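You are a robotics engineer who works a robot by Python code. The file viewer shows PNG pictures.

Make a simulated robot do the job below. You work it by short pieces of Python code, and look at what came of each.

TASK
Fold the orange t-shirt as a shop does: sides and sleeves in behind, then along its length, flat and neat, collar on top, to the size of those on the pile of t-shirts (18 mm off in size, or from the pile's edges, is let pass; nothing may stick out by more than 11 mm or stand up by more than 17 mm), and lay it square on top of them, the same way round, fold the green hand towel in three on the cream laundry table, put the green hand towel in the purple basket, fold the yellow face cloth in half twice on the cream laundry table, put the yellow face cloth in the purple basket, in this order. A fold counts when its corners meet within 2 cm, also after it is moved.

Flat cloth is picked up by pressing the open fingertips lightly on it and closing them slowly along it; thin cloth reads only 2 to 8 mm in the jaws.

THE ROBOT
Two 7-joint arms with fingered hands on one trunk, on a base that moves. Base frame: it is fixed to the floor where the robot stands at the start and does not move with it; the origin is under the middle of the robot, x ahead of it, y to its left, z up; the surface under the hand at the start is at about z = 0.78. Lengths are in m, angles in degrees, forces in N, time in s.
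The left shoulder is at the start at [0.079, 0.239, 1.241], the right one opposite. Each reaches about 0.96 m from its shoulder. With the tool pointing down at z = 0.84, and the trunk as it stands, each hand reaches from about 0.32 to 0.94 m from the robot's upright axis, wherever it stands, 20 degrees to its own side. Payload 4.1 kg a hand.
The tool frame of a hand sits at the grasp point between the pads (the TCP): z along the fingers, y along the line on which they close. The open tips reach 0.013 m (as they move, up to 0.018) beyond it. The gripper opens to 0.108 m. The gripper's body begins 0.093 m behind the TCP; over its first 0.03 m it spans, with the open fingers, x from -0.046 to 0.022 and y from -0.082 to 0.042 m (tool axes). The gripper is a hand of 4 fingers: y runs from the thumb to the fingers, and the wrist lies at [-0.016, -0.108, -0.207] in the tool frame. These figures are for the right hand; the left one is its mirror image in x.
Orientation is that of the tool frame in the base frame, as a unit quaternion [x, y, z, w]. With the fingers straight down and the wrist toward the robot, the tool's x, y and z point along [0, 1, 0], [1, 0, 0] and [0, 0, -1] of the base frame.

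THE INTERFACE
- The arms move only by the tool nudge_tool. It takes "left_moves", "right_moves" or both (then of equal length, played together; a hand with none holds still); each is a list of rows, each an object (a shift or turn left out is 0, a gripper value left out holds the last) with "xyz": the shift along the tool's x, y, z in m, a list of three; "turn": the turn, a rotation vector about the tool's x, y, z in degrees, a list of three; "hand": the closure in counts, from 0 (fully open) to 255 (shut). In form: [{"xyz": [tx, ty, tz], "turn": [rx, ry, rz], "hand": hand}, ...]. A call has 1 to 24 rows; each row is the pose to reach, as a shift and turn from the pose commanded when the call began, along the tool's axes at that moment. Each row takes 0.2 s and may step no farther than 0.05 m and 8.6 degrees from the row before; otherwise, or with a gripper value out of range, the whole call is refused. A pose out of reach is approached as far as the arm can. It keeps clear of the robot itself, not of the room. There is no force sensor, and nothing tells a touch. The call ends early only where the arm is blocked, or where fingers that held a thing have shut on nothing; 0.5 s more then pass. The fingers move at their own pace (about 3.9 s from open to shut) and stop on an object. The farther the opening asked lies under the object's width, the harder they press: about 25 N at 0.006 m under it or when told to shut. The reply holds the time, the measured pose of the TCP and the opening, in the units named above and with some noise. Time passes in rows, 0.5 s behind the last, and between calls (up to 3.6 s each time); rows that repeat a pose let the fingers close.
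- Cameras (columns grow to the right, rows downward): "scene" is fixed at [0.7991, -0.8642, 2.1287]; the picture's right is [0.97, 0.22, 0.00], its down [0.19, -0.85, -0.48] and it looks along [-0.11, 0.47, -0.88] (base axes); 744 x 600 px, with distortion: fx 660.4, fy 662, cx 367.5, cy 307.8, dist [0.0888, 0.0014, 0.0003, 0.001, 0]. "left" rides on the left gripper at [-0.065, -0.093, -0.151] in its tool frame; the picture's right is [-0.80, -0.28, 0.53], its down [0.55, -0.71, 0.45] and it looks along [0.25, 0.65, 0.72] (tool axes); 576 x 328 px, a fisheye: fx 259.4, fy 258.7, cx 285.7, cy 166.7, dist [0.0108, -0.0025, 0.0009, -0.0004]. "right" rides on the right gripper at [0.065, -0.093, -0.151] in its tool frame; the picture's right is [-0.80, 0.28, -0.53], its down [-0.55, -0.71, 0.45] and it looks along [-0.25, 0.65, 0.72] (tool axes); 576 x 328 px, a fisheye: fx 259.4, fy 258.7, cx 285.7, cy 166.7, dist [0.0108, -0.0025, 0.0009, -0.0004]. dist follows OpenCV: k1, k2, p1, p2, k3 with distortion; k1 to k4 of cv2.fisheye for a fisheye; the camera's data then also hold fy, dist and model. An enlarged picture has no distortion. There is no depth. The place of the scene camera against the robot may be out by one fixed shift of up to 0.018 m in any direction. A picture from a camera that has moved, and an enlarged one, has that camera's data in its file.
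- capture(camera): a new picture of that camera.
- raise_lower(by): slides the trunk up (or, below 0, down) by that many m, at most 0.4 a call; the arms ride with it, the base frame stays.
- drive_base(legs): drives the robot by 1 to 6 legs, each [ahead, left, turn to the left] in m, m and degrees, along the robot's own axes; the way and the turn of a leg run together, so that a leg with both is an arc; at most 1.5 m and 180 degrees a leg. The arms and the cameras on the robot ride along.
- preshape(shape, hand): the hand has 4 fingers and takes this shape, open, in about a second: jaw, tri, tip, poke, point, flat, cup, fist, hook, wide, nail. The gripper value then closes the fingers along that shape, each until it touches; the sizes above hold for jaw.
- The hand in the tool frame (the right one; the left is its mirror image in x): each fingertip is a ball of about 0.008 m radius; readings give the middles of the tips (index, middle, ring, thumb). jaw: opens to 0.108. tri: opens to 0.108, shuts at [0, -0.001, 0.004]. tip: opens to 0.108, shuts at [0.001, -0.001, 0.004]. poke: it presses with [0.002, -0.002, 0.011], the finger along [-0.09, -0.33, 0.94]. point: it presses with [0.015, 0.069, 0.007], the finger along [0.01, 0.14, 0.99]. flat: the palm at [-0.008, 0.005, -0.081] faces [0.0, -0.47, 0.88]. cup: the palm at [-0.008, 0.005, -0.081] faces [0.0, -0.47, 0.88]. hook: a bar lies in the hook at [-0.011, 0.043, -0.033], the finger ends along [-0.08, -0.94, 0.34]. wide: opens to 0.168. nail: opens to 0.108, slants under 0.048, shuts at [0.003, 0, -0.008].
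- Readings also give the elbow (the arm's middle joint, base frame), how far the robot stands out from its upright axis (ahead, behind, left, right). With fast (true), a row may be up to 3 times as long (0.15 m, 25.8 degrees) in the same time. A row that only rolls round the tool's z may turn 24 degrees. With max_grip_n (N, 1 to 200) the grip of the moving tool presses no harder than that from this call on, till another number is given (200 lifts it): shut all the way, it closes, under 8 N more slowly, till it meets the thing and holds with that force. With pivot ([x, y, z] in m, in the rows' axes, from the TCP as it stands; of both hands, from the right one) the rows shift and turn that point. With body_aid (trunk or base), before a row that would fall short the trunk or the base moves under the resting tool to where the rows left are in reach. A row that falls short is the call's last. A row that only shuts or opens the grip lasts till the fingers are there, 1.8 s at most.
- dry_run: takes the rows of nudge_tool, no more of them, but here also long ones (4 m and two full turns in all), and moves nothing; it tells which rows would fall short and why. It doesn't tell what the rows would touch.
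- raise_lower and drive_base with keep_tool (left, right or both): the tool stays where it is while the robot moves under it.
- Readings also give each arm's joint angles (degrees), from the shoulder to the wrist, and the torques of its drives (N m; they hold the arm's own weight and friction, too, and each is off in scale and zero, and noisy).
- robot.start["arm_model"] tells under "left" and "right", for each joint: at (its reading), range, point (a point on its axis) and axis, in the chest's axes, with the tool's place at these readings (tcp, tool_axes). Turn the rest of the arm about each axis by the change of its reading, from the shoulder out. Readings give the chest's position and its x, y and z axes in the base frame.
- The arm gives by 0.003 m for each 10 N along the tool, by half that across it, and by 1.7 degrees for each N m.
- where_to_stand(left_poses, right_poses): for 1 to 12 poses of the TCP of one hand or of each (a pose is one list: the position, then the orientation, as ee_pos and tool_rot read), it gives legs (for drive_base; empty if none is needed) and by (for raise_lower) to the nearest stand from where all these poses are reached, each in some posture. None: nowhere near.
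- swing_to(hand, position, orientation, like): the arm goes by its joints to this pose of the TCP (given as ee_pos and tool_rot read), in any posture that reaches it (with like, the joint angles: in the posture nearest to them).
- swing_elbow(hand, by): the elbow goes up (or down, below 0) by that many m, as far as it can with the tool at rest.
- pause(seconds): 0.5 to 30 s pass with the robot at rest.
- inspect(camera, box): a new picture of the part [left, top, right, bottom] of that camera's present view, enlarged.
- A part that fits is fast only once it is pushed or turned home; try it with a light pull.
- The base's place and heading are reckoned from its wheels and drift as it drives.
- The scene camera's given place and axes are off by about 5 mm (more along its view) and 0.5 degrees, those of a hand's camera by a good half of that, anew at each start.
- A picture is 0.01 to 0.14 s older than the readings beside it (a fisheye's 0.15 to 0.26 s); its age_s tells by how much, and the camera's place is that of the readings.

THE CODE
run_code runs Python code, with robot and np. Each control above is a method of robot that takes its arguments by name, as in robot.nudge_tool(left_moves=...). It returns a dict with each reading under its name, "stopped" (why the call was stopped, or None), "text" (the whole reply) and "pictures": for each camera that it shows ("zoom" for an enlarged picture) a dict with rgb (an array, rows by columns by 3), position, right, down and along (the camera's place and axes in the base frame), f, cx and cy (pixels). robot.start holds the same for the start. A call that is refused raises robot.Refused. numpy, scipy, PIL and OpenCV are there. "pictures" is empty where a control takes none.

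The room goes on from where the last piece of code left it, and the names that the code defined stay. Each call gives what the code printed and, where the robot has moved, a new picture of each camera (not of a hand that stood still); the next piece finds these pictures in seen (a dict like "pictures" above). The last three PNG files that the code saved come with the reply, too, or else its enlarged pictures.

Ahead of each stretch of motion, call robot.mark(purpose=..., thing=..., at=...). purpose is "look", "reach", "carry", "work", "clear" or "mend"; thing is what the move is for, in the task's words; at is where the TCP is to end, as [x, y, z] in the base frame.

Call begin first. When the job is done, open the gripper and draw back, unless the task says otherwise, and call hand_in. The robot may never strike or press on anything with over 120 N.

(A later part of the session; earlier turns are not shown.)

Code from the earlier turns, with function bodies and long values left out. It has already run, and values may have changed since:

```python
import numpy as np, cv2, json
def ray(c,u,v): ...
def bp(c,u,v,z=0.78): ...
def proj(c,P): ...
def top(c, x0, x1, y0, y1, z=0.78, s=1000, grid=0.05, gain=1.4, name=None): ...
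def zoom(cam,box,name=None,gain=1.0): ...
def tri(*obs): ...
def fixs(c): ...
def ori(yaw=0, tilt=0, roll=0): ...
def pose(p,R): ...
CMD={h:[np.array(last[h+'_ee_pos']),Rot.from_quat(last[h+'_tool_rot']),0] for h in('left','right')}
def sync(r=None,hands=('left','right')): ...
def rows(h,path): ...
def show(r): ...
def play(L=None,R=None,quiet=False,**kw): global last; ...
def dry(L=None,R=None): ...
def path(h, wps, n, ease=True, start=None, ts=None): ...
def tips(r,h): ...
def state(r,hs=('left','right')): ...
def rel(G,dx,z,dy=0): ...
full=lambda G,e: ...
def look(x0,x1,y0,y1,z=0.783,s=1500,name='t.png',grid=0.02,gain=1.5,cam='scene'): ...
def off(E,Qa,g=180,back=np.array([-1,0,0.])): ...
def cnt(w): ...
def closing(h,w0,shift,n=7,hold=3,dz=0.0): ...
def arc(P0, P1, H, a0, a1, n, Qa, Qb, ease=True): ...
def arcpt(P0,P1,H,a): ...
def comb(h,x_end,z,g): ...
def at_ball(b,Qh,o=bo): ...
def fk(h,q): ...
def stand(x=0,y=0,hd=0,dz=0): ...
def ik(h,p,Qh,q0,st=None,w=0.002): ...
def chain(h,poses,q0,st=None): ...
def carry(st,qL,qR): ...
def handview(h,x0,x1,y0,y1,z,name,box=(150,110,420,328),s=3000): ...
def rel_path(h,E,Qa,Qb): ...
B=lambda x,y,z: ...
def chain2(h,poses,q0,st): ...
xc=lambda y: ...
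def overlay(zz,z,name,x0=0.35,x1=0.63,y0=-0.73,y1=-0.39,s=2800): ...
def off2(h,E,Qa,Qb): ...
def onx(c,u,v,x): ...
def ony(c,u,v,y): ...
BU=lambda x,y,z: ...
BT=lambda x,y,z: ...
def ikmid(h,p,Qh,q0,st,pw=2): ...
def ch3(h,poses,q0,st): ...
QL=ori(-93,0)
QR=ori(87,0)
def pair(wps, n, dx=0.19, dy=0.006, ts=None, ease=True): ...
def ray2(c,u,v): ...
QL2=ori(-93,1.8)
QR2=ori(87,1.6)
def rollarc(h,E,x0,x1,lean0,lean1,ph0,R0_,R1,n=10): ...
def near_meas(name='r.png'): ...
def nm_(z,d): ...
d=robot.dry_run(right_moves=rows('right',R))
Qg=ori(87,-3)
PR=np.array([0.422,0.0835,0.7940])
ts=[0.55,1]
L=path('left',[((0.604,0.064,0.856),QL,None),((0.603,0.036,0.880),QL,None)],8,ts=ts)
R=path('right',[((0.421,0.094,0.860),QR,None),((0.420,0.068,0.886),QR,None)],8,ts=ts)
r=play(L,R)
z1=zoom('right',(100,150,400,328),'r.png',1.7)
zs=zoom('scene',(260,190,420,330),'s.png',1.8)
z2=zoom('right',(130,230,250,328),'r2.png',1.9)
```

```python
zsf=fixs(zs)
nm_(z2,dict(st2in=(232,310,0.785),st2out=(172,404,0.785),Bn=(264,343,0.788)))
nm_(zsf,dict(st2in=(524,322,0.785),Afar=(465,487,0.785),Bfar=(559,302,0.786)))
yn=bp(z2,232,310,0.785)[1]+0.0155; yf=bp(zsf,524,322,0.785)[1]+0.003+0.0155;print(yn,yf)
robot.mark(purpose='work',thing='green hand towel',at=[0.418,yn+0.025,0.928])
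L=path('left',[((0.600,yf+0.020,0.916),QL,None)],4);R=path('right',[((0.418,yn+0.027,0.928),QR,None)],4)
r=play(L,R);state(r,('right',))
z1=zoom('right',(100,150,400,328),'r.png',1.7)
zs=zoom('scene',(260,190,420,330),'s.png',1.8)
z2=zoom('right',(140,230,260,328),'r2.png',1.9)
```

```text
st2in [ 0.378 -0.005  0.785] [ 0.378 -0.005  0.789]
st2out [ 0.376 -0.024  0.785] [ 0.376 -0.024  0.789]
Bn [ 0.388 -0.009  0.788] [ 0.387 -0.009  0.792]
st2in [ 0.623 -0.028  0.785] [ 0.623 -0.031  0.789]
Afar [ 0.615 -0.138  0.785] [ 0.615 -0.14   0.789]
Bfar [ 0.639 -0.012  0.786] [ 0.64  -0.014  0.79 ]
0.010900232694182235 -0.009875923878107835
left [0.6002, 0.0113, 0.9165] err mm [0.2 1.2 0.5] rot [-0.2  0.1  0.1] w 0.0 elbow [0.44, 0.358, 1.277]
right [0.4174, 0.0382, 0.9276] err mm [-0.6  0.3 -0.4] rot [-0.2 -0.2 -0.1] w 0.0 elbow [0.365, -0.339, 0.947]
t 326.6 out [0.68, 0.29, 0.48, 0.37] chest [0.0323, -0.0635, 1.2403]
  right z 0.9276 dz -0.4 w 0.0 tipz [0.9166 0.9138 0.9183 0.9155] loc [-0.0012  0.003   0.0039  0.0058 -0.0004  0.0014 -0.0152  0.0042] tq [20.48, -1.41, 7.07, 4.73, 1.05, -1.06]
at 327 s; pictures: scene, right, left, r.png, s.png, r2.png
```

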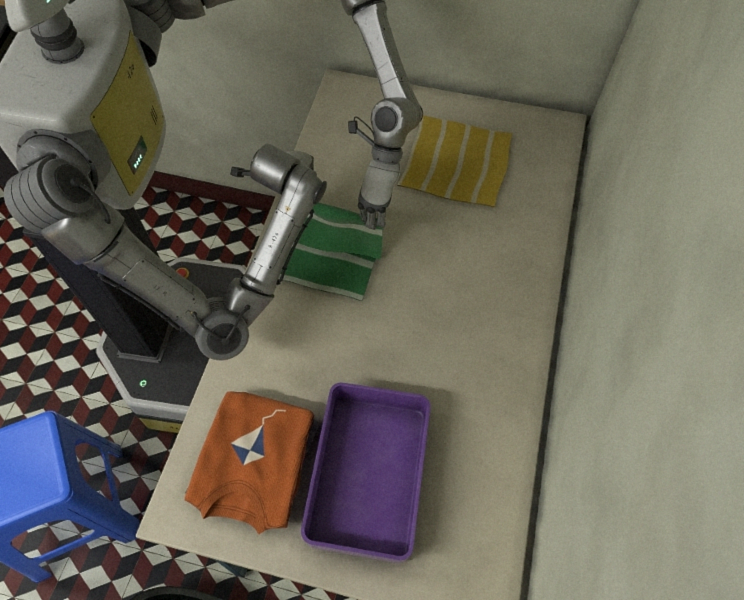

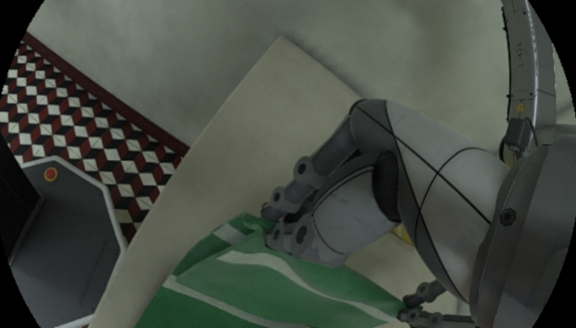

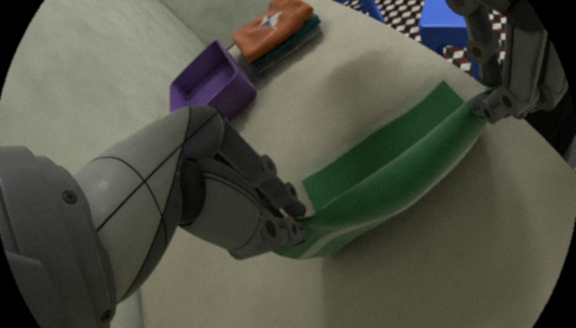

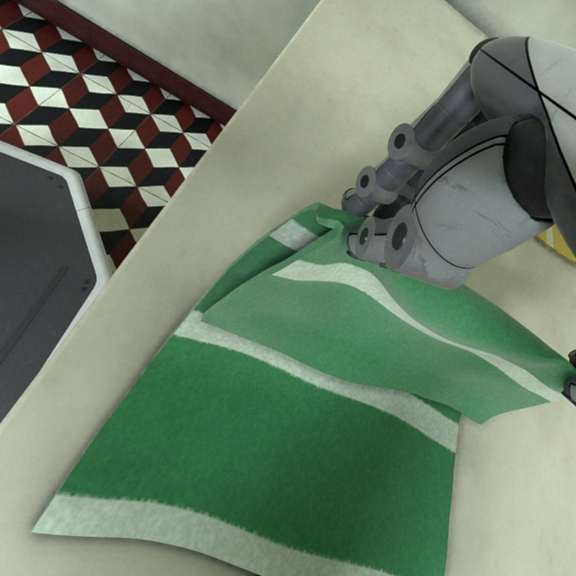

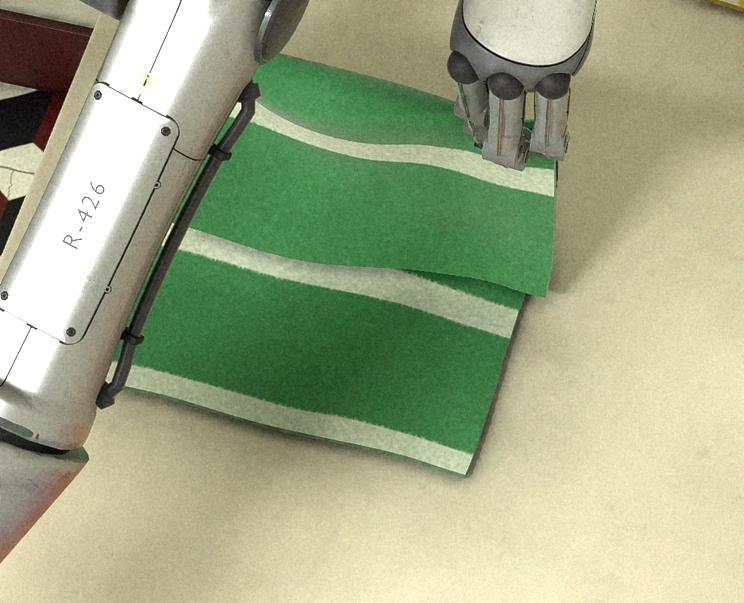

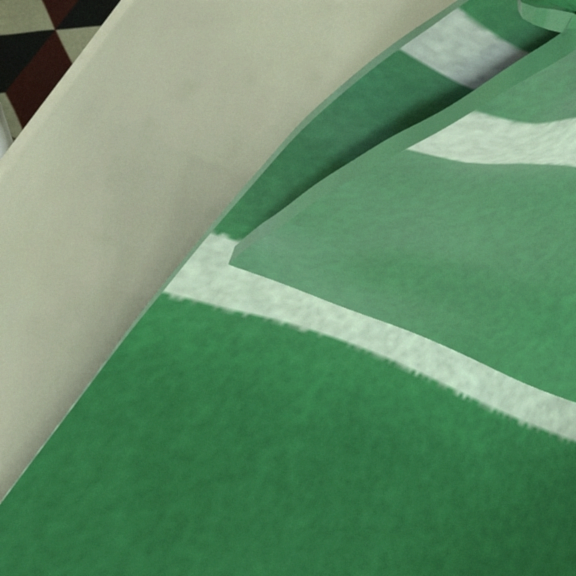

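```python
zsf=fixs(zs)
print('Bfar',tri((z1,481,423),(zsf,545,297)),'st2in far',tri((z1,459,428),(zsf,519,310)))
print('Bmid',np.round(bp(z1,370,388,0.79),3),np.round(bp(z1,370,388,0.80),3))
nm_(z2,dict(st2in=(212,233,0.79),st2out=(165,293,0.785),Bn=(230,264,0.80)))
nm_(z1,dict(Anear=(36,531,0.785),st2far=(456,453,0.785)))
nm_(zsf,dict(Afar=(467,475,0.785)))
z3=zoom('left',(380,60,520,200),'l.png',2.4)
```

```text
Bfar (array([ 0.632 , -0.0138,  0.7936]), array([0.0011, 0.0011])) st2in far (array([ 0.618 , -0.0206,  0.7837]), array([0.0002, 0.0002]))
Bmid [ 0.52  -0.018  0.79 ] [ 0.514 -0.019  0.8  ]
st2in [ 0.376 -0.013  0.79 ] [ 0.376 -0.013  0.794]
st2out [ 0.373 -0.028  0.785] [ 0.373 -0.029  0.789]
Bn [ 0.383 -0.019  0.8  ] [ 0.382 -0.02   0.804]
Anear [ 0.36  -0.118  0.785] [ 0.36  -0.118  0.789]
st2far [ 0.616 -0.038  0.785] [ 0.612 -0.038  0.789]
Afar [ 0.614 -0.131  0.785] [ 0.614 -0.133  0.789]
at 327 s; pictures: l.png
```

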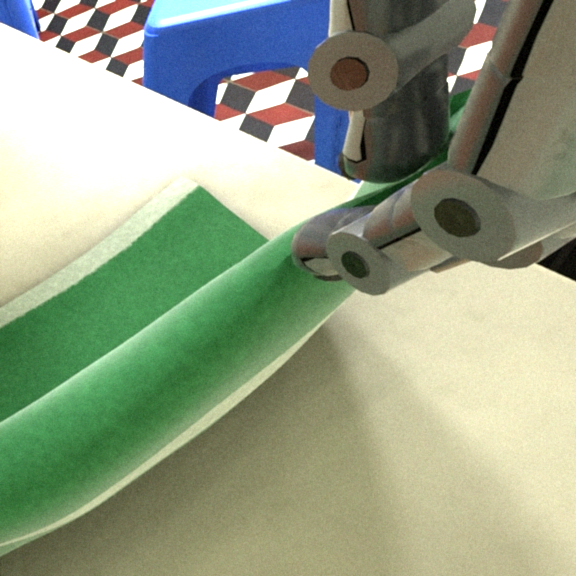

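```python
L=path('left',[((0.598,-0.012,0.945),QL,None)],4);R=path('right',[((0.416,0.004,0.958),QR,None)],4)
r=play(L,R);state(r,('right',))
z1=zoom('right',(100,150,400,328),'r.png',1.7)
zs=zoom('scene',(260,190,420,330),'s.png',1.8)
z2=zoom('right',(160,200,280,310),'r2.png',1.9)
```

```text
left [0.598, -0.0114, 0.9452] err mm [0.  0.6 0.2] rot [-0.1  0.1  0.1] w 0.0 elbow [0.445, 0.345, 1.298]
right [0.4161, 0.0031, 0.9576] err mm [ 0.1 -0.9 -0.4] rot [-0.2 -0.1 -0.1] w 0.0 elbow [0.372, -0.359, 0.957]
t 328.3 out [0.68, 0.29, 0.47, 0.39] chest [0.0325, -0.0639, 1.2403]
  right z 0.9576 dz -0.4 w 0.0 tipz [0.9466 0.9438 0.9483 0.9455] loc [-0.0012  0.003   0.0039  0.0058 -0.0004  0.0014 -0.0152  0.0042] tq [20.73, 0.3, 7.41, 3.99, 0.96, -1.08]
at 329 s; pictures: scene, right, left, r.png, s.png, r2.png
```

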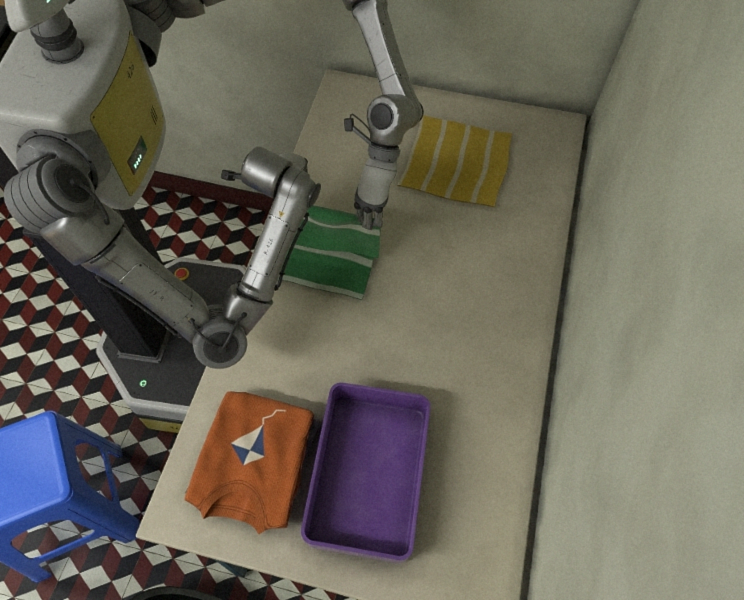

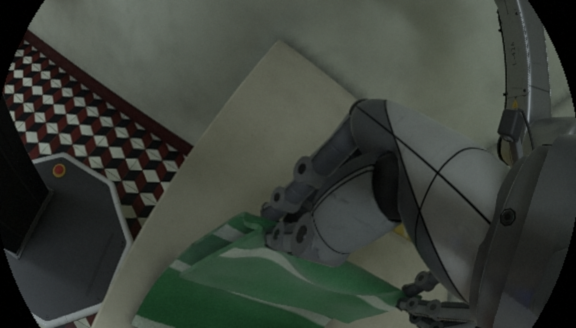

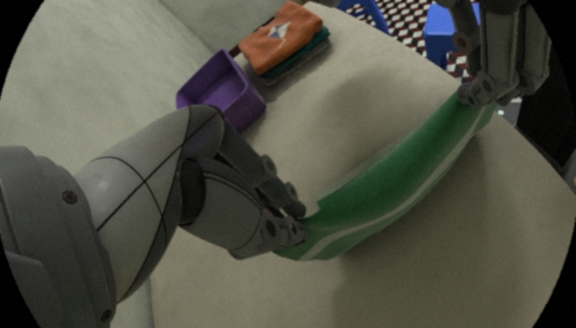

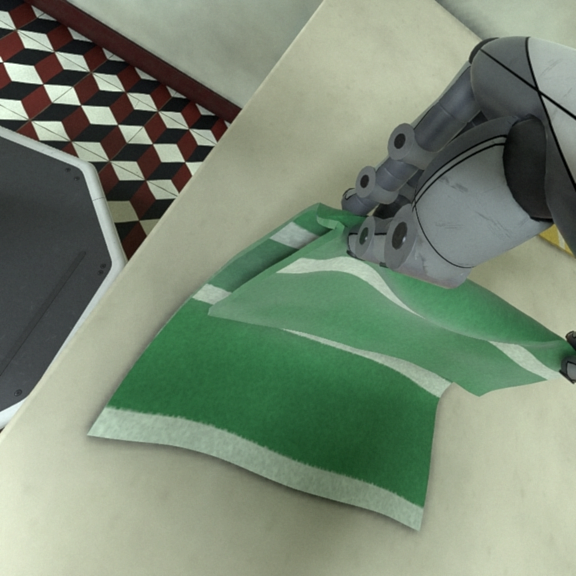

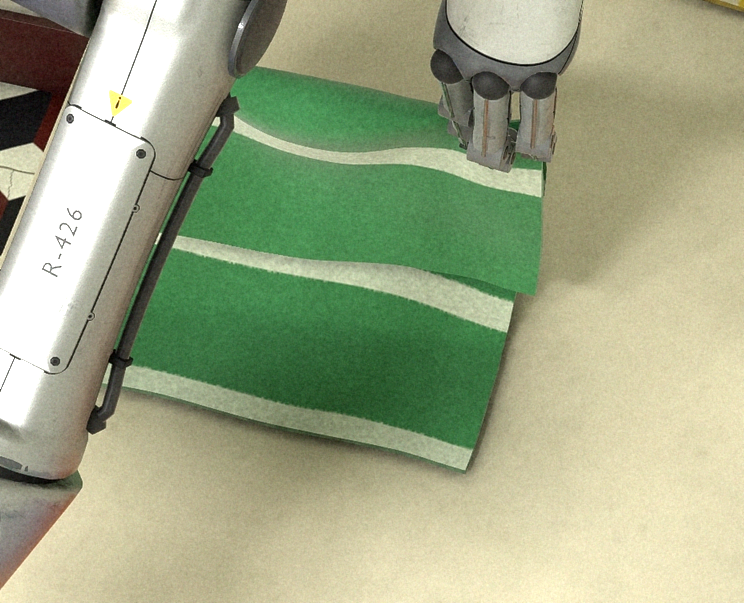

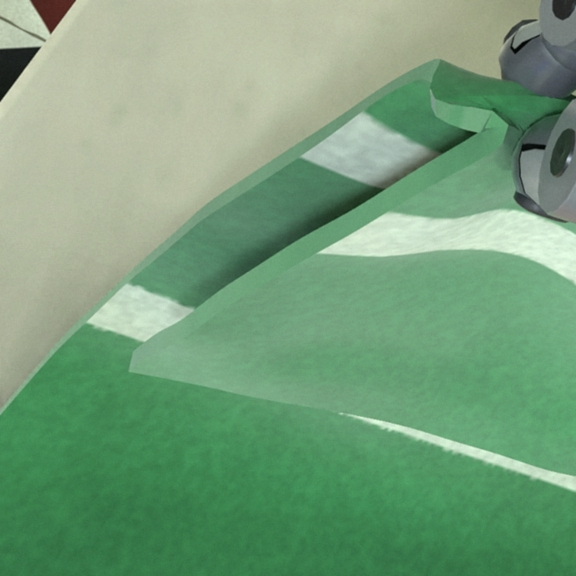

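```python
def chain(c,p0,pts,up):
    out=[np.array(p0)]
    for (u,v,l) in pts:
        o,d=ray(c,u,v);d=d/np.linalg.norm(d);w=o-out[-1];b=w@d;disc=b*b-(w@w-l*l)
        t=-b+(-1 if up else 1)*np.sqrt(max(disc,0));out.append(o+t*d)
    return np.round(out,3)
print('B',chain(z2,bp(z2,492,122,0.958),[(383,213,0.032),(315,253,0.0195),(131,370,0.071)],False))
print('M',chain(z2,bp(z2,492,122,0.958),[(436,100,0.013),(437,62,0.012),(362,113,0.02),(302,157,0.0195),(127,285,0.076),(87,322,0.0195)],False))
print('A',np.round(bp(z1,90,434,0.785),3),np.round(bp(z1,420,530,0.785),3))
zsf=fixs(zs)
print('Bfar',tri((z1,479,396),(zsf,535,294)),'st2far',tri((z1,439,397),(zsf,505,332)),tri((z1,451,383),(zsf,513,301)))
```

```text
B [[ 0.401 -0.013  0.958]
 [ 0.397 -0.024  0.928]
 [ 0.393 -0.03   0.91 ]
 [ 0.381 -0.049  0.843]]
M [[ 0.401 -0.013  0.958]
 [ 0.393 -0.009  0.948]
 [ 0.393  0.001  0.941]
 [ 0.387 -0.007  0.924]
 [ 0.384 -0.013  0.906]
 [ 0.373 -0.032  0.833]
 [ 0.37  -0.039  0.815]]
A [ 0.359 -0.12   0.785] [ 0.611 -0.124  0.785]
Bfar (array([ 0.6296, -0.0299,  0.8204]), array([0.0015, 0.0015])) st2far (array([ 0.6143, -0.0363,  0.7855]), array([0.0011, 0.0011])) (array([ 0.6158, -0.024 ,  0.7987]), array([0.0008, 0.0008]))
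at 329 s; pictures: none, as the robot has not moved
```

```python
Ql=ori(-93,-5);Qr=ori(87,12)
L=path('left',[((0.597,0.006,0.930),Ql,None),((0.596,0.030,0.897),Ql,None)],7,ts=[0.45,1])
R=path('right',[((0.415,0.026,0.942),Qr,None),((0.414,0.050,0.906),Qr,None)],7,ts=[0.45,1])
r=play(L,R);state(r,('right',))
z1=zoom('right',(100,150,400,328),'r.png',1.7)
zs=zoom('scene',(260,190,420,330),'s.png',1.8)
z2=zoom('right',(150,190,270,300),'r2.png',1.9)
```

```text
left [0.596, 0.0309, 0.8969] err mm [ 0.   0.9 -0.1] rot [-0.2  0.2  0.1] w 0.0 elbow [0.443, 0.352, 1.285]
right [0.4135, 0.0495, 0.9053] err mm [-0.5 -0.5 -0.7] rot [-0.3  0.1 -0.1] w 0.0 elbow [0.307, -0.36, 0.912]
t 331.2 out [0.68, 0.29, 0.47, 0.39] chest [0.0322, -0.0634, 1.2403]
  right z 0.9053 dz -0.7 w 0.0 tipz [0.8941 0.8924 0.8958 0.8901] loc [-0.0012  0.003   0.0039  0.0058 -0.0004  0.0014 -0.0152  0.0042] tq [16.87, -0.87, 6.35, 6.1, 1.12, -1.33]
at 331 s; pictures: scene, right, left, r.png, s.png, r2.png
```

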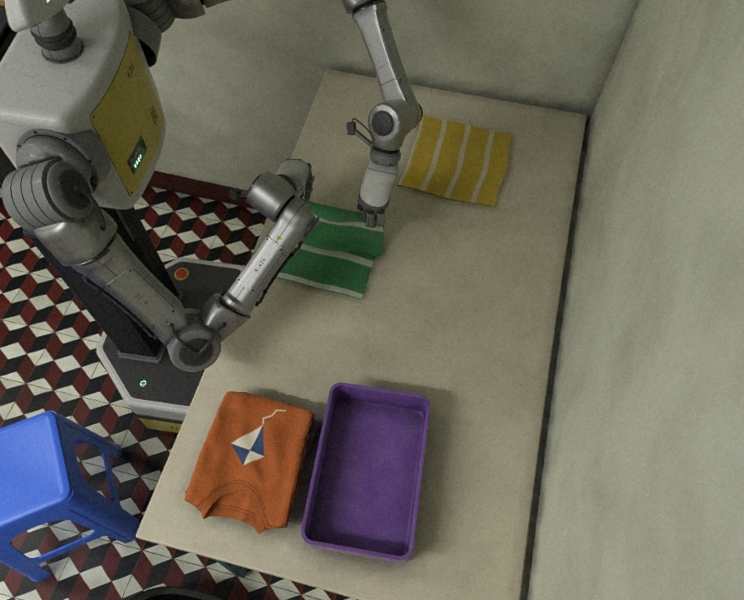

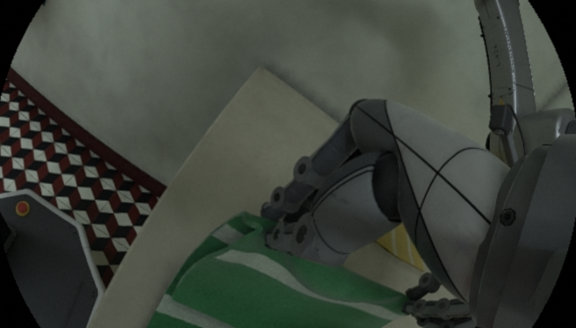

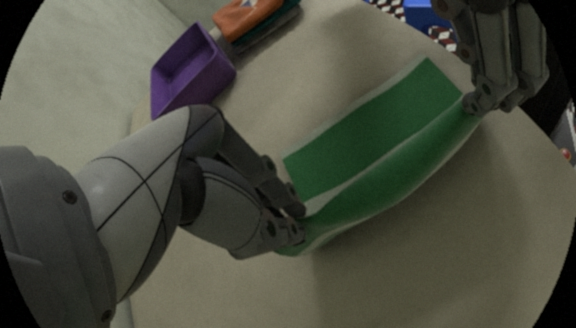

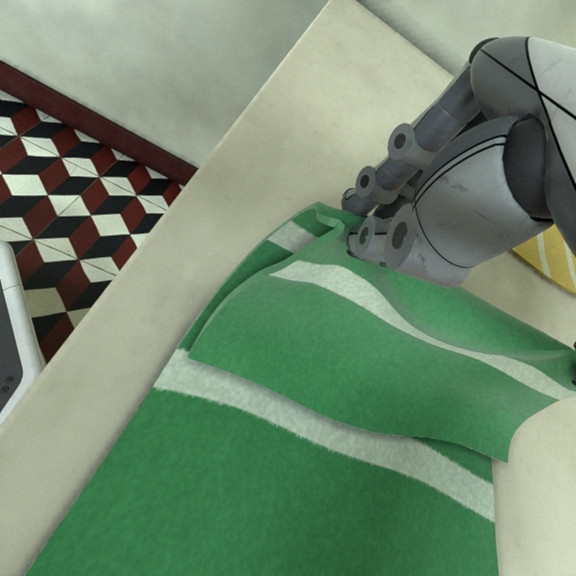

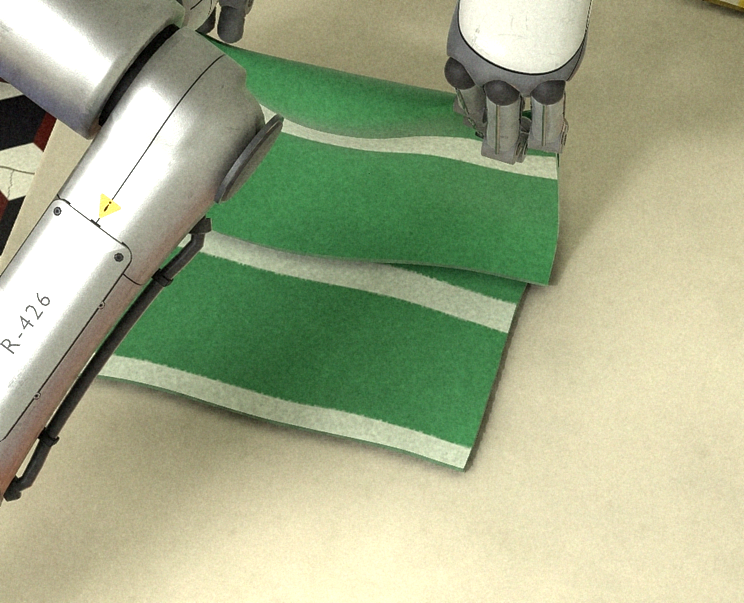

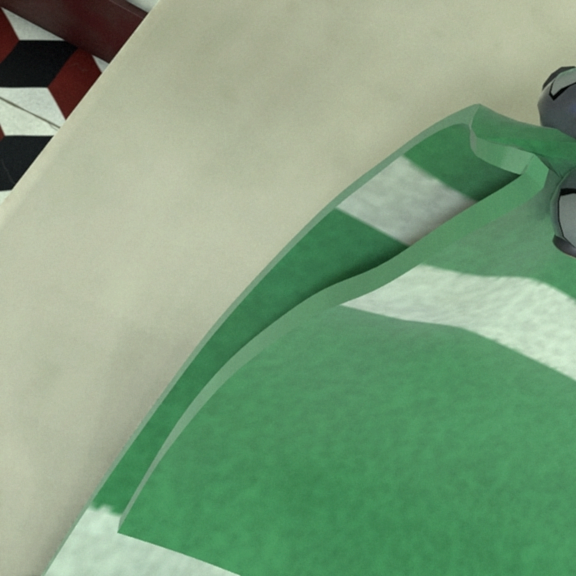

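```python
zsf=fixs(zs)
zl=handview('left',0.33,0.67,-0.18,0.08,0.785,'l.png',box=(230,20,560,300),s=2500)
nm_(zsf,dict(Afar=(466,469,0.785),st2in=(517,304,0.785),Bfar=(551,285,0.787)))
nm_(z1,dict(st2in=(178,349,0.785),st2out=(155,387,0.785),Bn=(189,358,0.788),Bf=(507,461,0.787),st2inf=(493,484,0.785)))
```

```text
Afar [ 0.613 -0.127  0.785] [ 0.613 -0.13   0.789]
st2in [ 0.616 -0.018  0.785] [ 0.617 -0.02   0.789]
Bfar [ 0.632 -0.002  0.787] [ 0.633 -0.005  0.791]
st2in [ 0.372 -0.002  0.785] [ 0.372 -0.003  0.789]
st2out [ 0.371 -0.021  0.785] [ 0.37  -0.021  0.789]
Bn [ 0.38  -0.005  0.788] [ 0.379 -0.006  0.792]
Bf [0.632 0.001 0.787] [ 0.627 -0.     0.791]
st2inf [ 0.617 -0.015  0.785] [ 0.612 -0.015  0.789]
at 331 s; pictures: l.png
```

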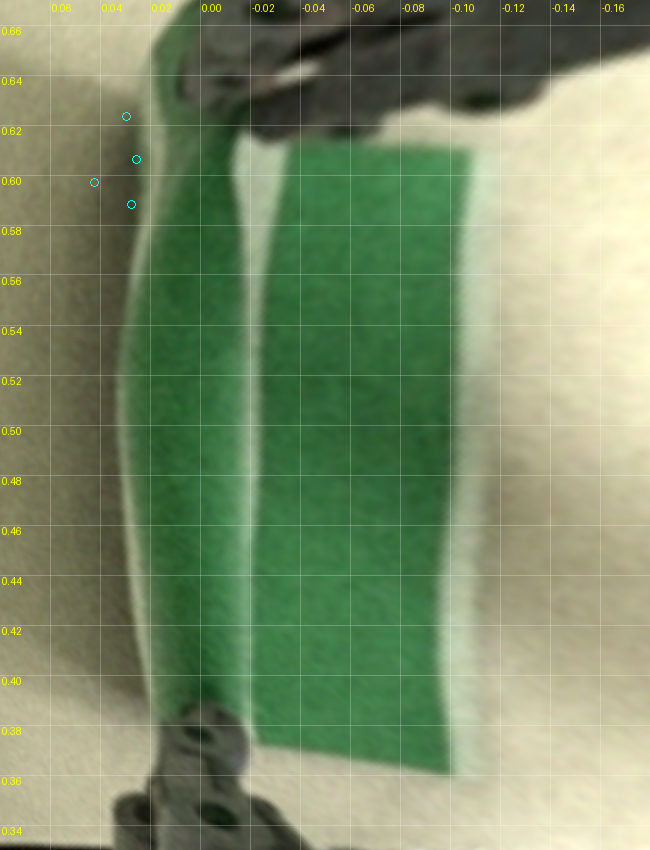

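```python
robot.mark(purpose='work',thing='green hand towel',at=[0.3885,-0.105,0.806])
oL=np.array([0,-0.003,0.0045]);oR=np.array([0,-0.007,0.004])
def roll2(h,E,C1,Rm,x1,lean0,lean1,n=12):
    o=oL if h=='left' else oR
    C0=CMD[h][0]+CMD[h][1].apply(o);p0=np.arctan2(C0[2]-0.786,E-C0[1]);R0_=np.hypot(C0[2]-0.786,E-C0[1])
    p1=np.arctan2(C1[1]-0.786,E-C1[0]);R1=np.hypot(C1[1]-0.786,E-C1[0]);out=[]
    for i in range(1,n+1):
        u=i/n;u=0.6*u+0.4*(3*u*u-2*u**3);ph=p0+(p1-p0)*u;Rr=np.interp(u,[0,0.25,1],[R0_,Rm,R1])
        a=lean0+(lean1-lean0)*u;Q=ori(-93,a) if h=='left' else ori(87,-a)
        out.append((at_ball([C0[0]+(x1-C0[0])*u,E-Rr*np.cos(ph),0.786+Rr*np.sin(ph)],Q,o),Q,None))
    return out
L=roll2('left',0.001,(-0.101,0.801),0.104,0.579,-5,-25);R=roll2('right',-0.005,(-0.112,0.801),0.113,0.389,-12,-22)
d=robot.dry_run(left_moves=rows('left',L),right_moves=rows('right',R));print(d['text'])
if 'every row' in d['text']:
    r=play(L,R);state(r)
    z1=zoom('right',(190,120,340,290),'r.png',1.8)
    zl=handview('left',0.33,0.67,-0.18,0.08,0.788,'l.png',box=(200,20,576,328),s=2500)
    zs=zoom('scene',(250,210,410,340),'s.png',1.8)
```

```text
every row is in reach
left fingertips at the last pose, as now bent (base frame): [[0.571, -0.107, 0.797], [0.589, -0.108, 0.797], [0.607, -0.106, 0.803], [0.58, -0.093, 0.805]]
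right fingertips at the last pose, as now bent (base frame): [[0.379, -0.107, 0.804], [0.398, -0.102, 0.803], [0.417, -0.109, 0.806], [0.389, -0.12, 0.797]]
left [0.5786, -0.1057, 0.8042] err mm [-0.2 -0.1  0.4] rot [-0.2 -0.1 -0.1] w 0.0 elbow [0.485, 0.131, 1.262]
right [0.3888, -0.1085, 0.8066] err mm [-0.5 -1.5 -0.7] rot [-0.2  0.1 -0.1] w 0.0 elbow [0.139, -0.495, 0.91]
t 334.2 out [0.67, 0.29, 0.31, 0.52] chest [0.0314, -0.0658, 1.2385]
  left z 0.8042 dz 0.4 w 0.0 tipz [0.7896 0.7896 0.7953 0.7972] loc [ 0.0044  0.0052  0.004   0.0055  0.0002  0.001  -0.0121  0.0045] tq [25.75, 9.99, 4.79, -4.77, 0.72, -0.37]
  right z 0.8066 dz -0.7 w 0.0 tipz [0.7954 0.7953 0.7971 0.7891] loc [-0.0012  0.003   0.0029  0.0047 -0.0004  0.0014 -0.0152  0.0042] tq [8.25, 6.63, 5.4, 7.17, 1.29, -0.14]
at 334 s; pictures: scene, right, left, r.png, l.png, s.png
```

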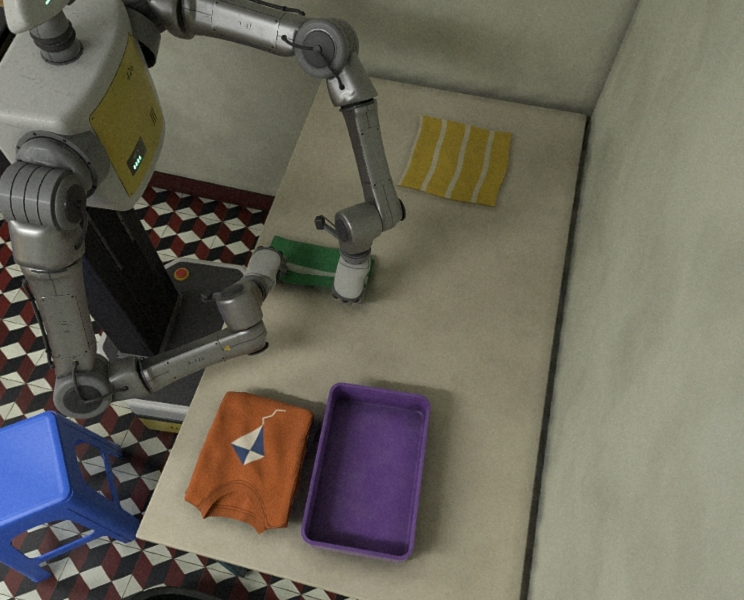

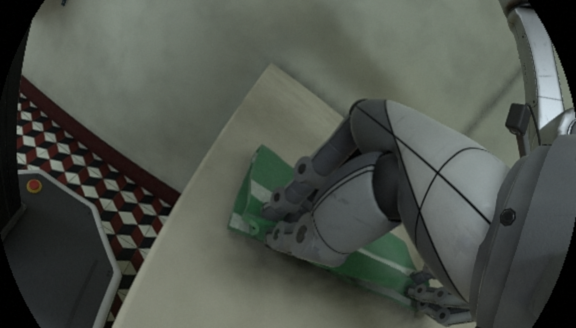

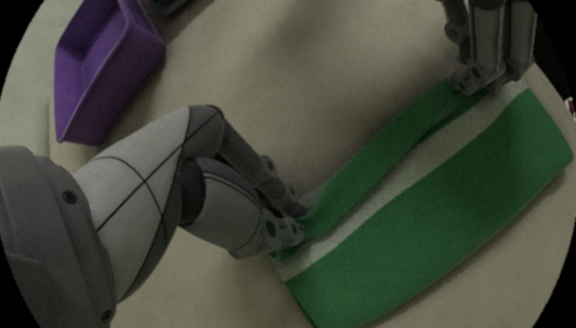

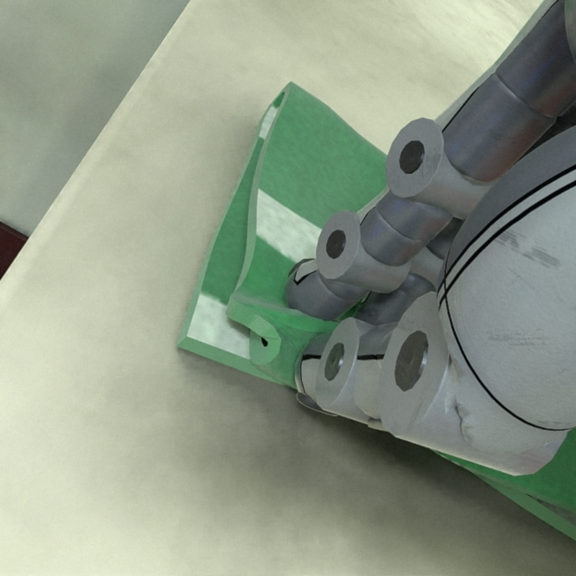

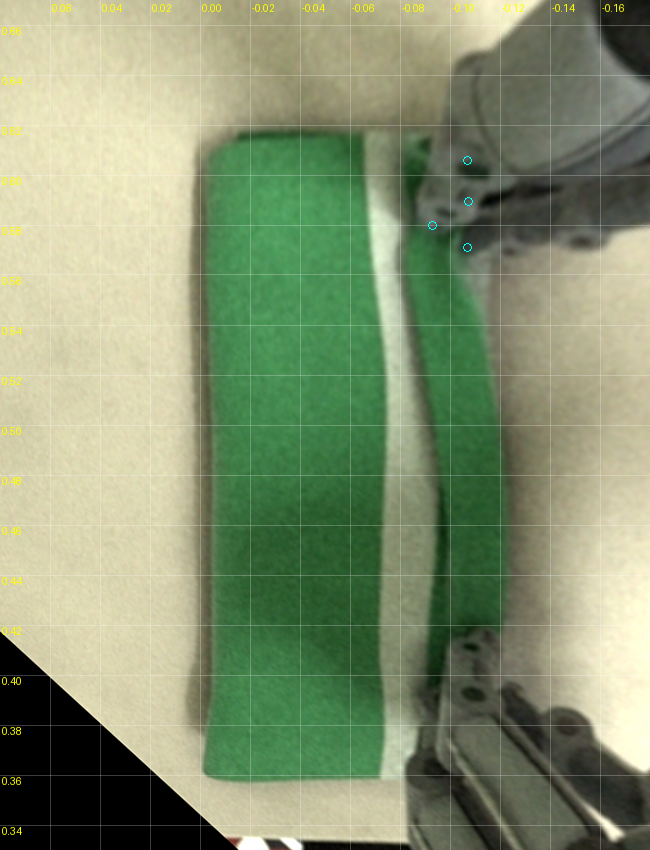

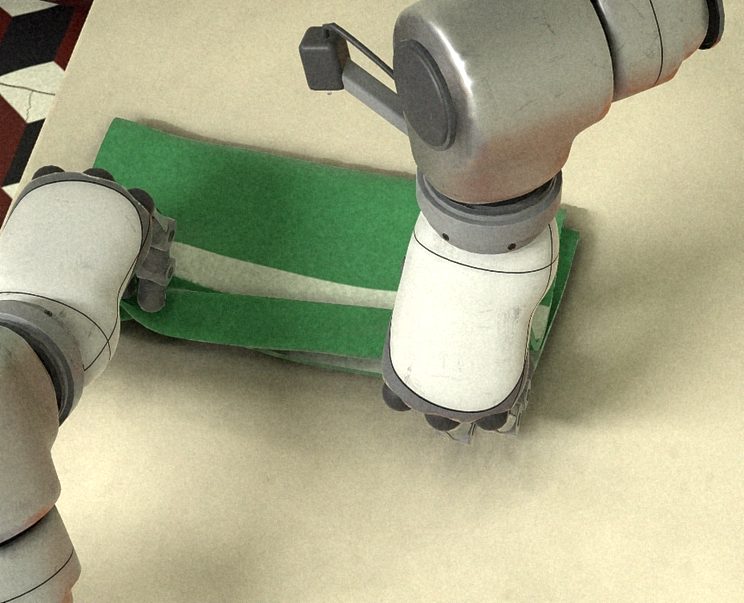

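```python
nm_(z1,dict(Anear=(182,343,0.785),st1=(201,293,0.785),crest=(289,84,0.79),st3o=(259,191,0.793),st3i=(255,233,0.792),bend=(233,312,0.79),apex=(272,350,0.812),st2o=(262,138,0.785)))
zsf=fixs(zs)
nm_(zsf,dict(Bfar=(579,233,0.787),crestfar=(565,210,0.79),crestnear=(117,119,0.79),st3far=(547,308,0.795)))
z2=zoom('scene',(355,250,385,305),'s.png',2.0)
z3=zoom('right',(380,240,460,328),'r.png',2.0)
```

```text
Anear [ 0.358 -0.122  0.785] [ 0.357 -0.126  0.789]
st1 [ 0.359 -0.105  0.785] [ 0.358 -0.11   0.789]
crest [0.367 0.009 0.79 ] [0.366 0.001 0.794]
st3o [ 0.364 -0.066  0.793] [ 0.363 -0.072  0.797]
st3i [ 0.366 -0.083  0.792] [ 0.365 -0.088  0.796]
bend [ 0.366 -0.111  0.79 ] [ 0.364 -0.116  0.794]
apex [ 0.367 -0.14   0.812] [ 0.365 -0.144  0.816]
st2o [ 0.364 -0.026  0.785] [ 0.363 -0.033  0.789]
Bfar [ 0.619 -0.017  0.787] [ 0.619 -0.02   0.791]
crestfar [ 0.609 -0.007  0.79 ] [ 0.609 -0.009  0.794]
crestnear [ 0.365 -0.003  0.79 ] [ 0.366 -0.006  0.794]
st3far [ 0.614 -0.07   0.795] [ 0.614 -0.073  0.799]
at 334 s; pictures: s.png, r.png
```

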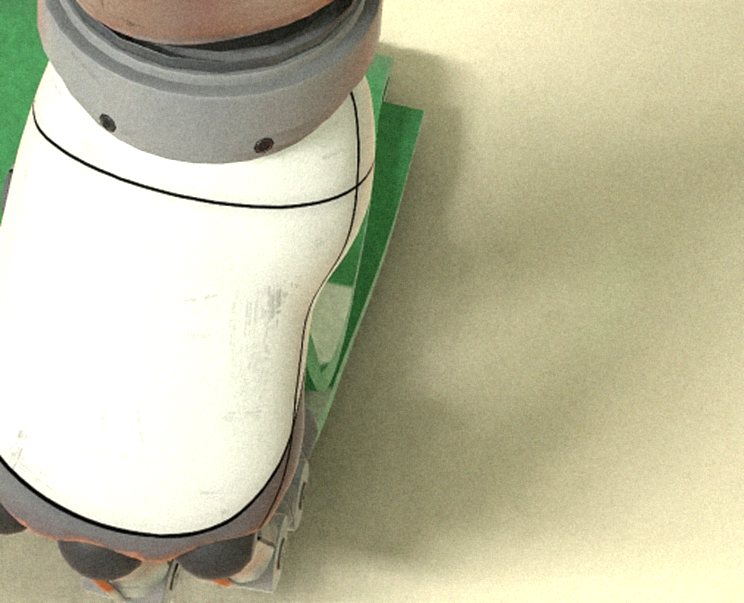

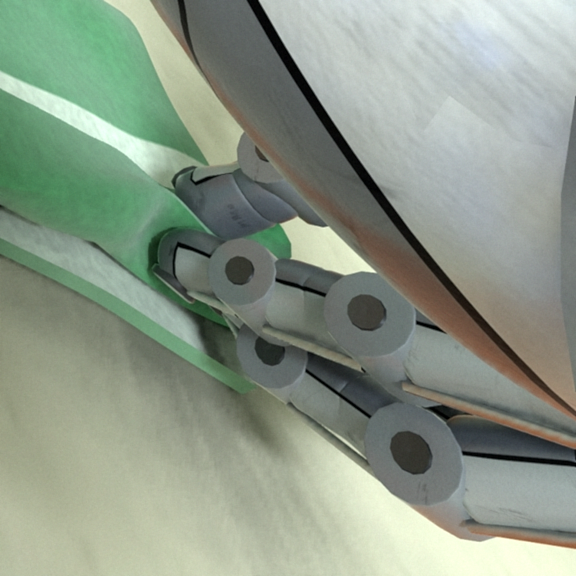

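```python
print('Afar',np.round(bp(z3,248,388,0.785),3))
robot.mark(purpose='clear',thing='green hand towel',at=[0.39,-0.115,0.85])
g=cnt(0.018)
PL=CMD['left'][0]+[-0.005,0.001,0];PR=CMD['right'][0]+[-0.006,0.004,0];Ql=CMD['left'][1];Qr=CMD['right'][1]
L=[(PL,Ql,None)]*2+[(PL+[0,-0.002*i,0.001*i],Ql,g) for i in (1,2,3,3)];R=[(PR,Qr,None)]*2+[(PR+[0,-0.002*i,0.001*i],Qr,g) for i in (1,2,3,3)]
L+=path('left',[(PL+[0,-0.016,0.034],ori(-93,-17),None),((0.568,-0.085,0.862),ori(-93,-4),None)],6,start=(L[-1][0],Ql,g))
R+=path('right',[(PR+[0,-0.016,0.034],ori(87,15),None),((0.395,-0.085,0.862),ori(87,4),None)],6,start=(R[-1][0],Qr,g))
r=play(L,R)
z1=zoom('right',(170,150,300,310),'r.png',1.8)
zl=handview('left',0.33,0.67,-0.18,0.08,0.788,'l.png',box=(200,20,576,328),s=2500)
zs=zoom('scene',(250,210,410,340),'s.png',1.8)
```

```text
Afar [ 0.599 -0.123  0.785]
left [0.5683, -0.0837, 0.8621] err mm [0.3 1.3 0.1] rot [ 0.  -0.  -0.2] w 0.0198 elbow [0.475, 0.273, 1.25]
right [0.395, -0.0855, 0.861] err mm [ 0.  -0.5 -1. ] rot [ 0.  -0.1  0. ] w 0.0198 elbow [0.252, -0.472, 0.924]
t 337.7 out [0.66, 0.29, 0.39, 0.5] chest [0.032, -0.0649, 1.2387]
at 338 s; pictures: scene, right, left, r.png, l.png, s.png
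```

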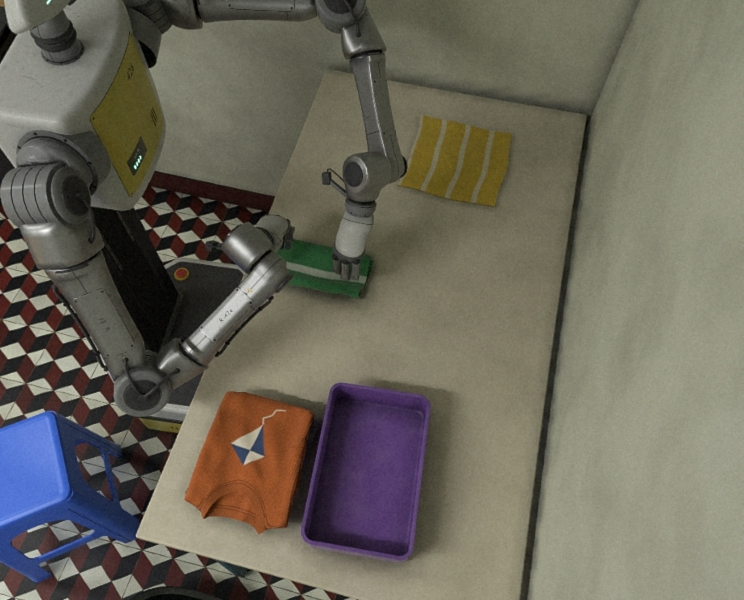

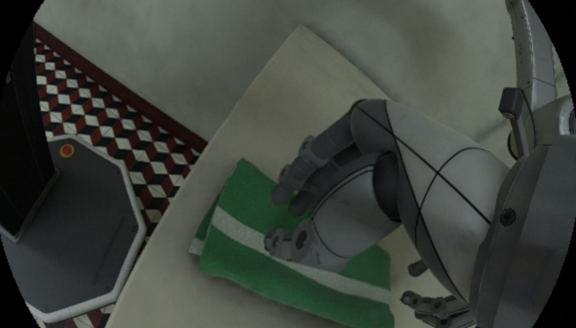

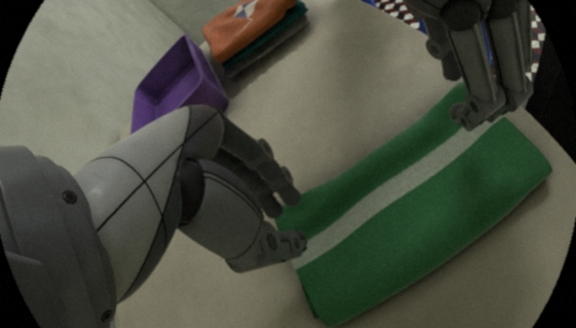

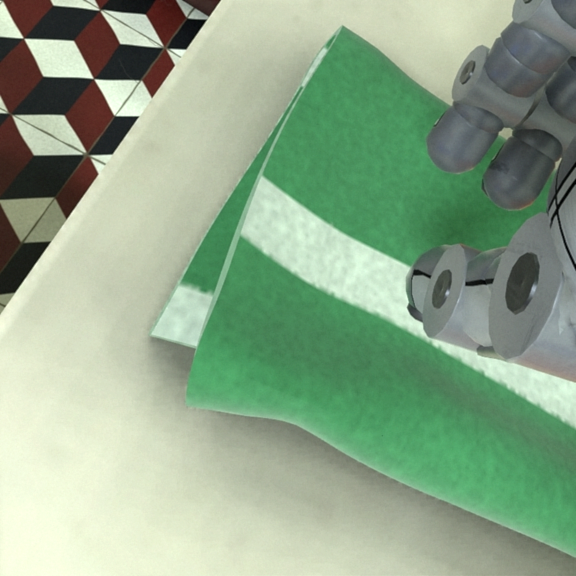

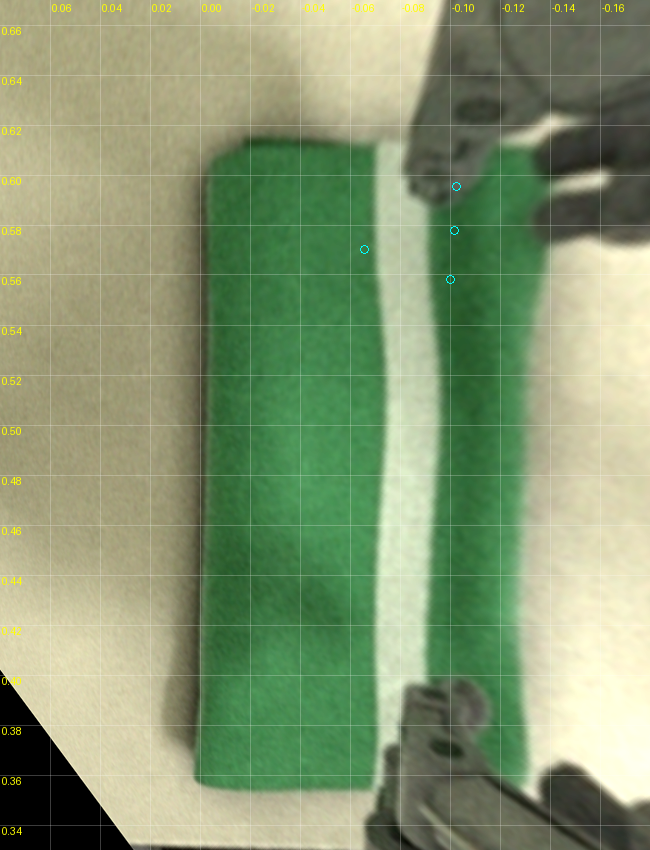

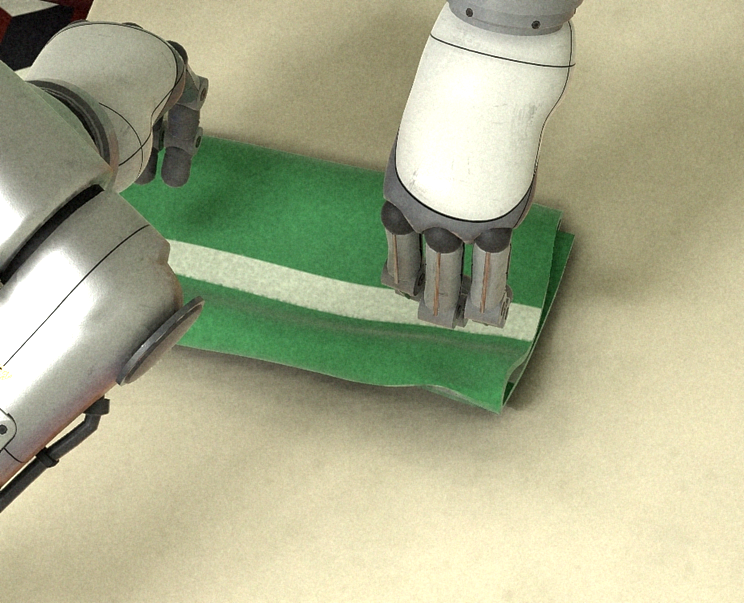

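```python
zsf=fixs(zs)
nm_(z1,dict(Anear=(152,333,0.784),crestn=(189,403,0.792),st3i=(243,236,0.795),st3o=(261,177,0.795),c1=(342,27,0.79)))
nm_(zsf,dict(Bfar=(574,234,0.786),c1far=(561,210,0.79),c2far=(500,414,0.79),st3i=(533,340,0.795),st3o=(541,306,0.795)))
z2=zoom('scene',(345,250,385,305),'s.png',2.0)
z3=zoom('right',(345,235,425,328),'r.png',2.0)
z4=zoom('left',(265,185,345,328),'l.png',2.4)
```

```text
Anear [ 0.353 -0.114  0.784] [ 0.352 -0.115  0.788]
crestn [ 0.368 -0.128  0.792] [ 0.367 -0.129  0.796]
st3i [ 0.362 -0.084  0.795] [ 0.361 -0.086  0.799]
st3o [ 0.359 -0.065  0.795] [ 0.358 -0.067  0.799]
c1 [0.363 0.007 0.79 ] [0.362 0.004 0.794]
Bfar [ 0.616 -0.018  0.786] [ 0.617 -0.02   0.79 ]
c1far [ 0.607 -0.007  0.79 ] [ 0.607 -0.01   0.794]
c2far [ 0.604 -0.133  0.79 ] [ 0.604 -0.135  0.794]
st3i [ 0.611 -0.09   0.795] [ 0.612 -0.093  0.799]
st3o [ 0.61  -0.07   0.795] [ 0.611 -0.072  0.799]
at 338 s; pictures: s.png, r.png, l.png
```

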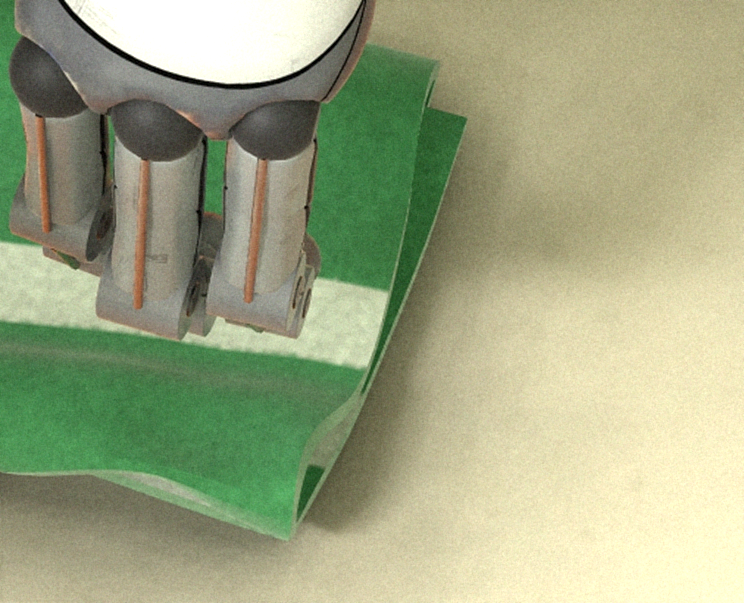

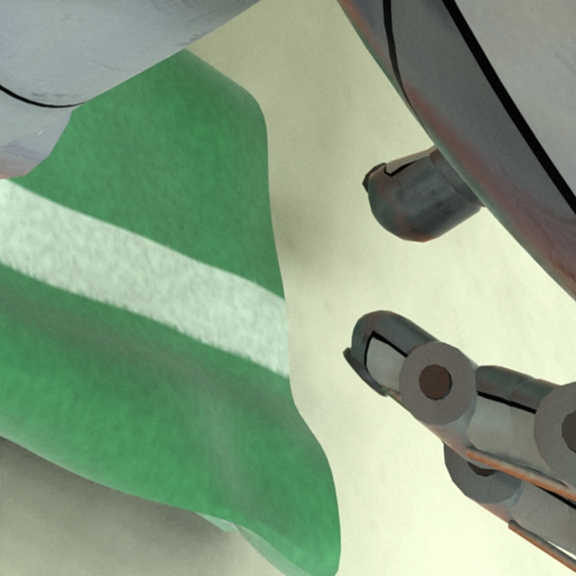

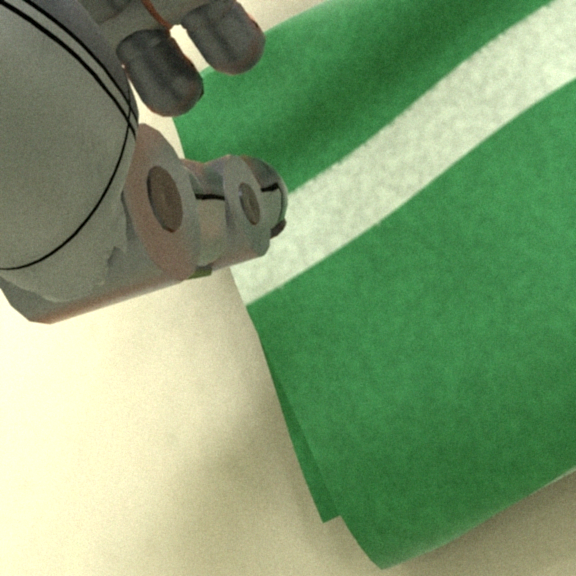

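```python
robot.mark(purpose='mend',thing='green hand towel',at=[0.389,-0.113,0.80])
PL=np.array([0.577,-0.121,0.7995]);PR=np.array([0.389,-0.113,0.7998])
L=path('left',[(PL+[0,0.002,0.026],QL2,168),(PL,QL2,168)],8,ts=[0.6,1]);R=path('right',[(PR+[0,0.002,0.026],QR2,168),(PR,QR2,168)],8,ts=[0.6,1])
r=play(L,R,quiet=True);state(r)
r=play([(PL,QL2,255)]*3,[(PR,QR2,255)]*3,quiet=True,max_grip_n=14);state(r)
L=path('left',[((0.577,-0.108,0.828),QL,None)],3);R=path('right',[((0.389,-0.102,0.828),QR,None)],3)
r=play(L,R)
z1=zoom('right',(170,130,480,328),'r.png',1.7)
zs=zoom('scene',(250,210,410,340),'s.png',1.8)
z2=zoom('right',(200,150,320,290),'r2.png',1.8)
```

```text
left z 0.8011 dz 1.6 w 0.0371 tipz [0.7896 0.79   0.7937 0.7898] loc [ 0.0253  0.0042  0.0256  0.0039  0.0257  0.0002 -0.0258  0.0025] tq [24.27, 6.34, 6.52, -1.03, 0.67, -0.24]
  right z 0.8002 dz 0.4 w 0.0362 tipz [0.7881 0.7886 0.7932 0.7885] loc [ 0.0249  0.0048  0.0252  0.0044  0.0257 -0.0001 -0.0265  0.0029] tq [9.2, 6.26, 5.51, 4.83, 0.89, -0.25]
  left z 0.8017 dz 2.2 w 0.0 tipz [0.7895 0.7878 0.7937 0.7886] loc [ 0.0016  0.0042  0.0039  0.006   0.0002  0.0001 -0.0154  0.0047] tq [23.05, 7.1, 6.11, -1.88, 0.55, -0.39]
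  right z 0.8009 dz 1.1 w 0.0006 tipz [0.789  0.7896 0.7922 0.789 ] loc [ 0.0078  0.0041  0.0057  0.0035  0.0008  0.0009 -0.0122  0.0036] tq [9.01, 6.54, 4.36, 4.54, 0.87, 0.22]
left [0.577, -0.1071, 0.8275] err mm [ 0.   0.9 -0.5] rot [-0.1 -0.3  0. ] w 0.0 elbow [0.472, 0.265, 1.2]
right [0.389, -0.1025, 0.8271] err mm [ 0.  -0.5 -0.9] rot [-0.  -0.2  0.1] w 0.0003 elbow [0.236, -0.481, 0.923]
t 344.1 out [0.66, 0.29, 0.38, 0.51] chest [0.0319, -0.065, 1.2386]
at 344 s; pictures: scene, right, left, r.png, s.png, r2.png
```

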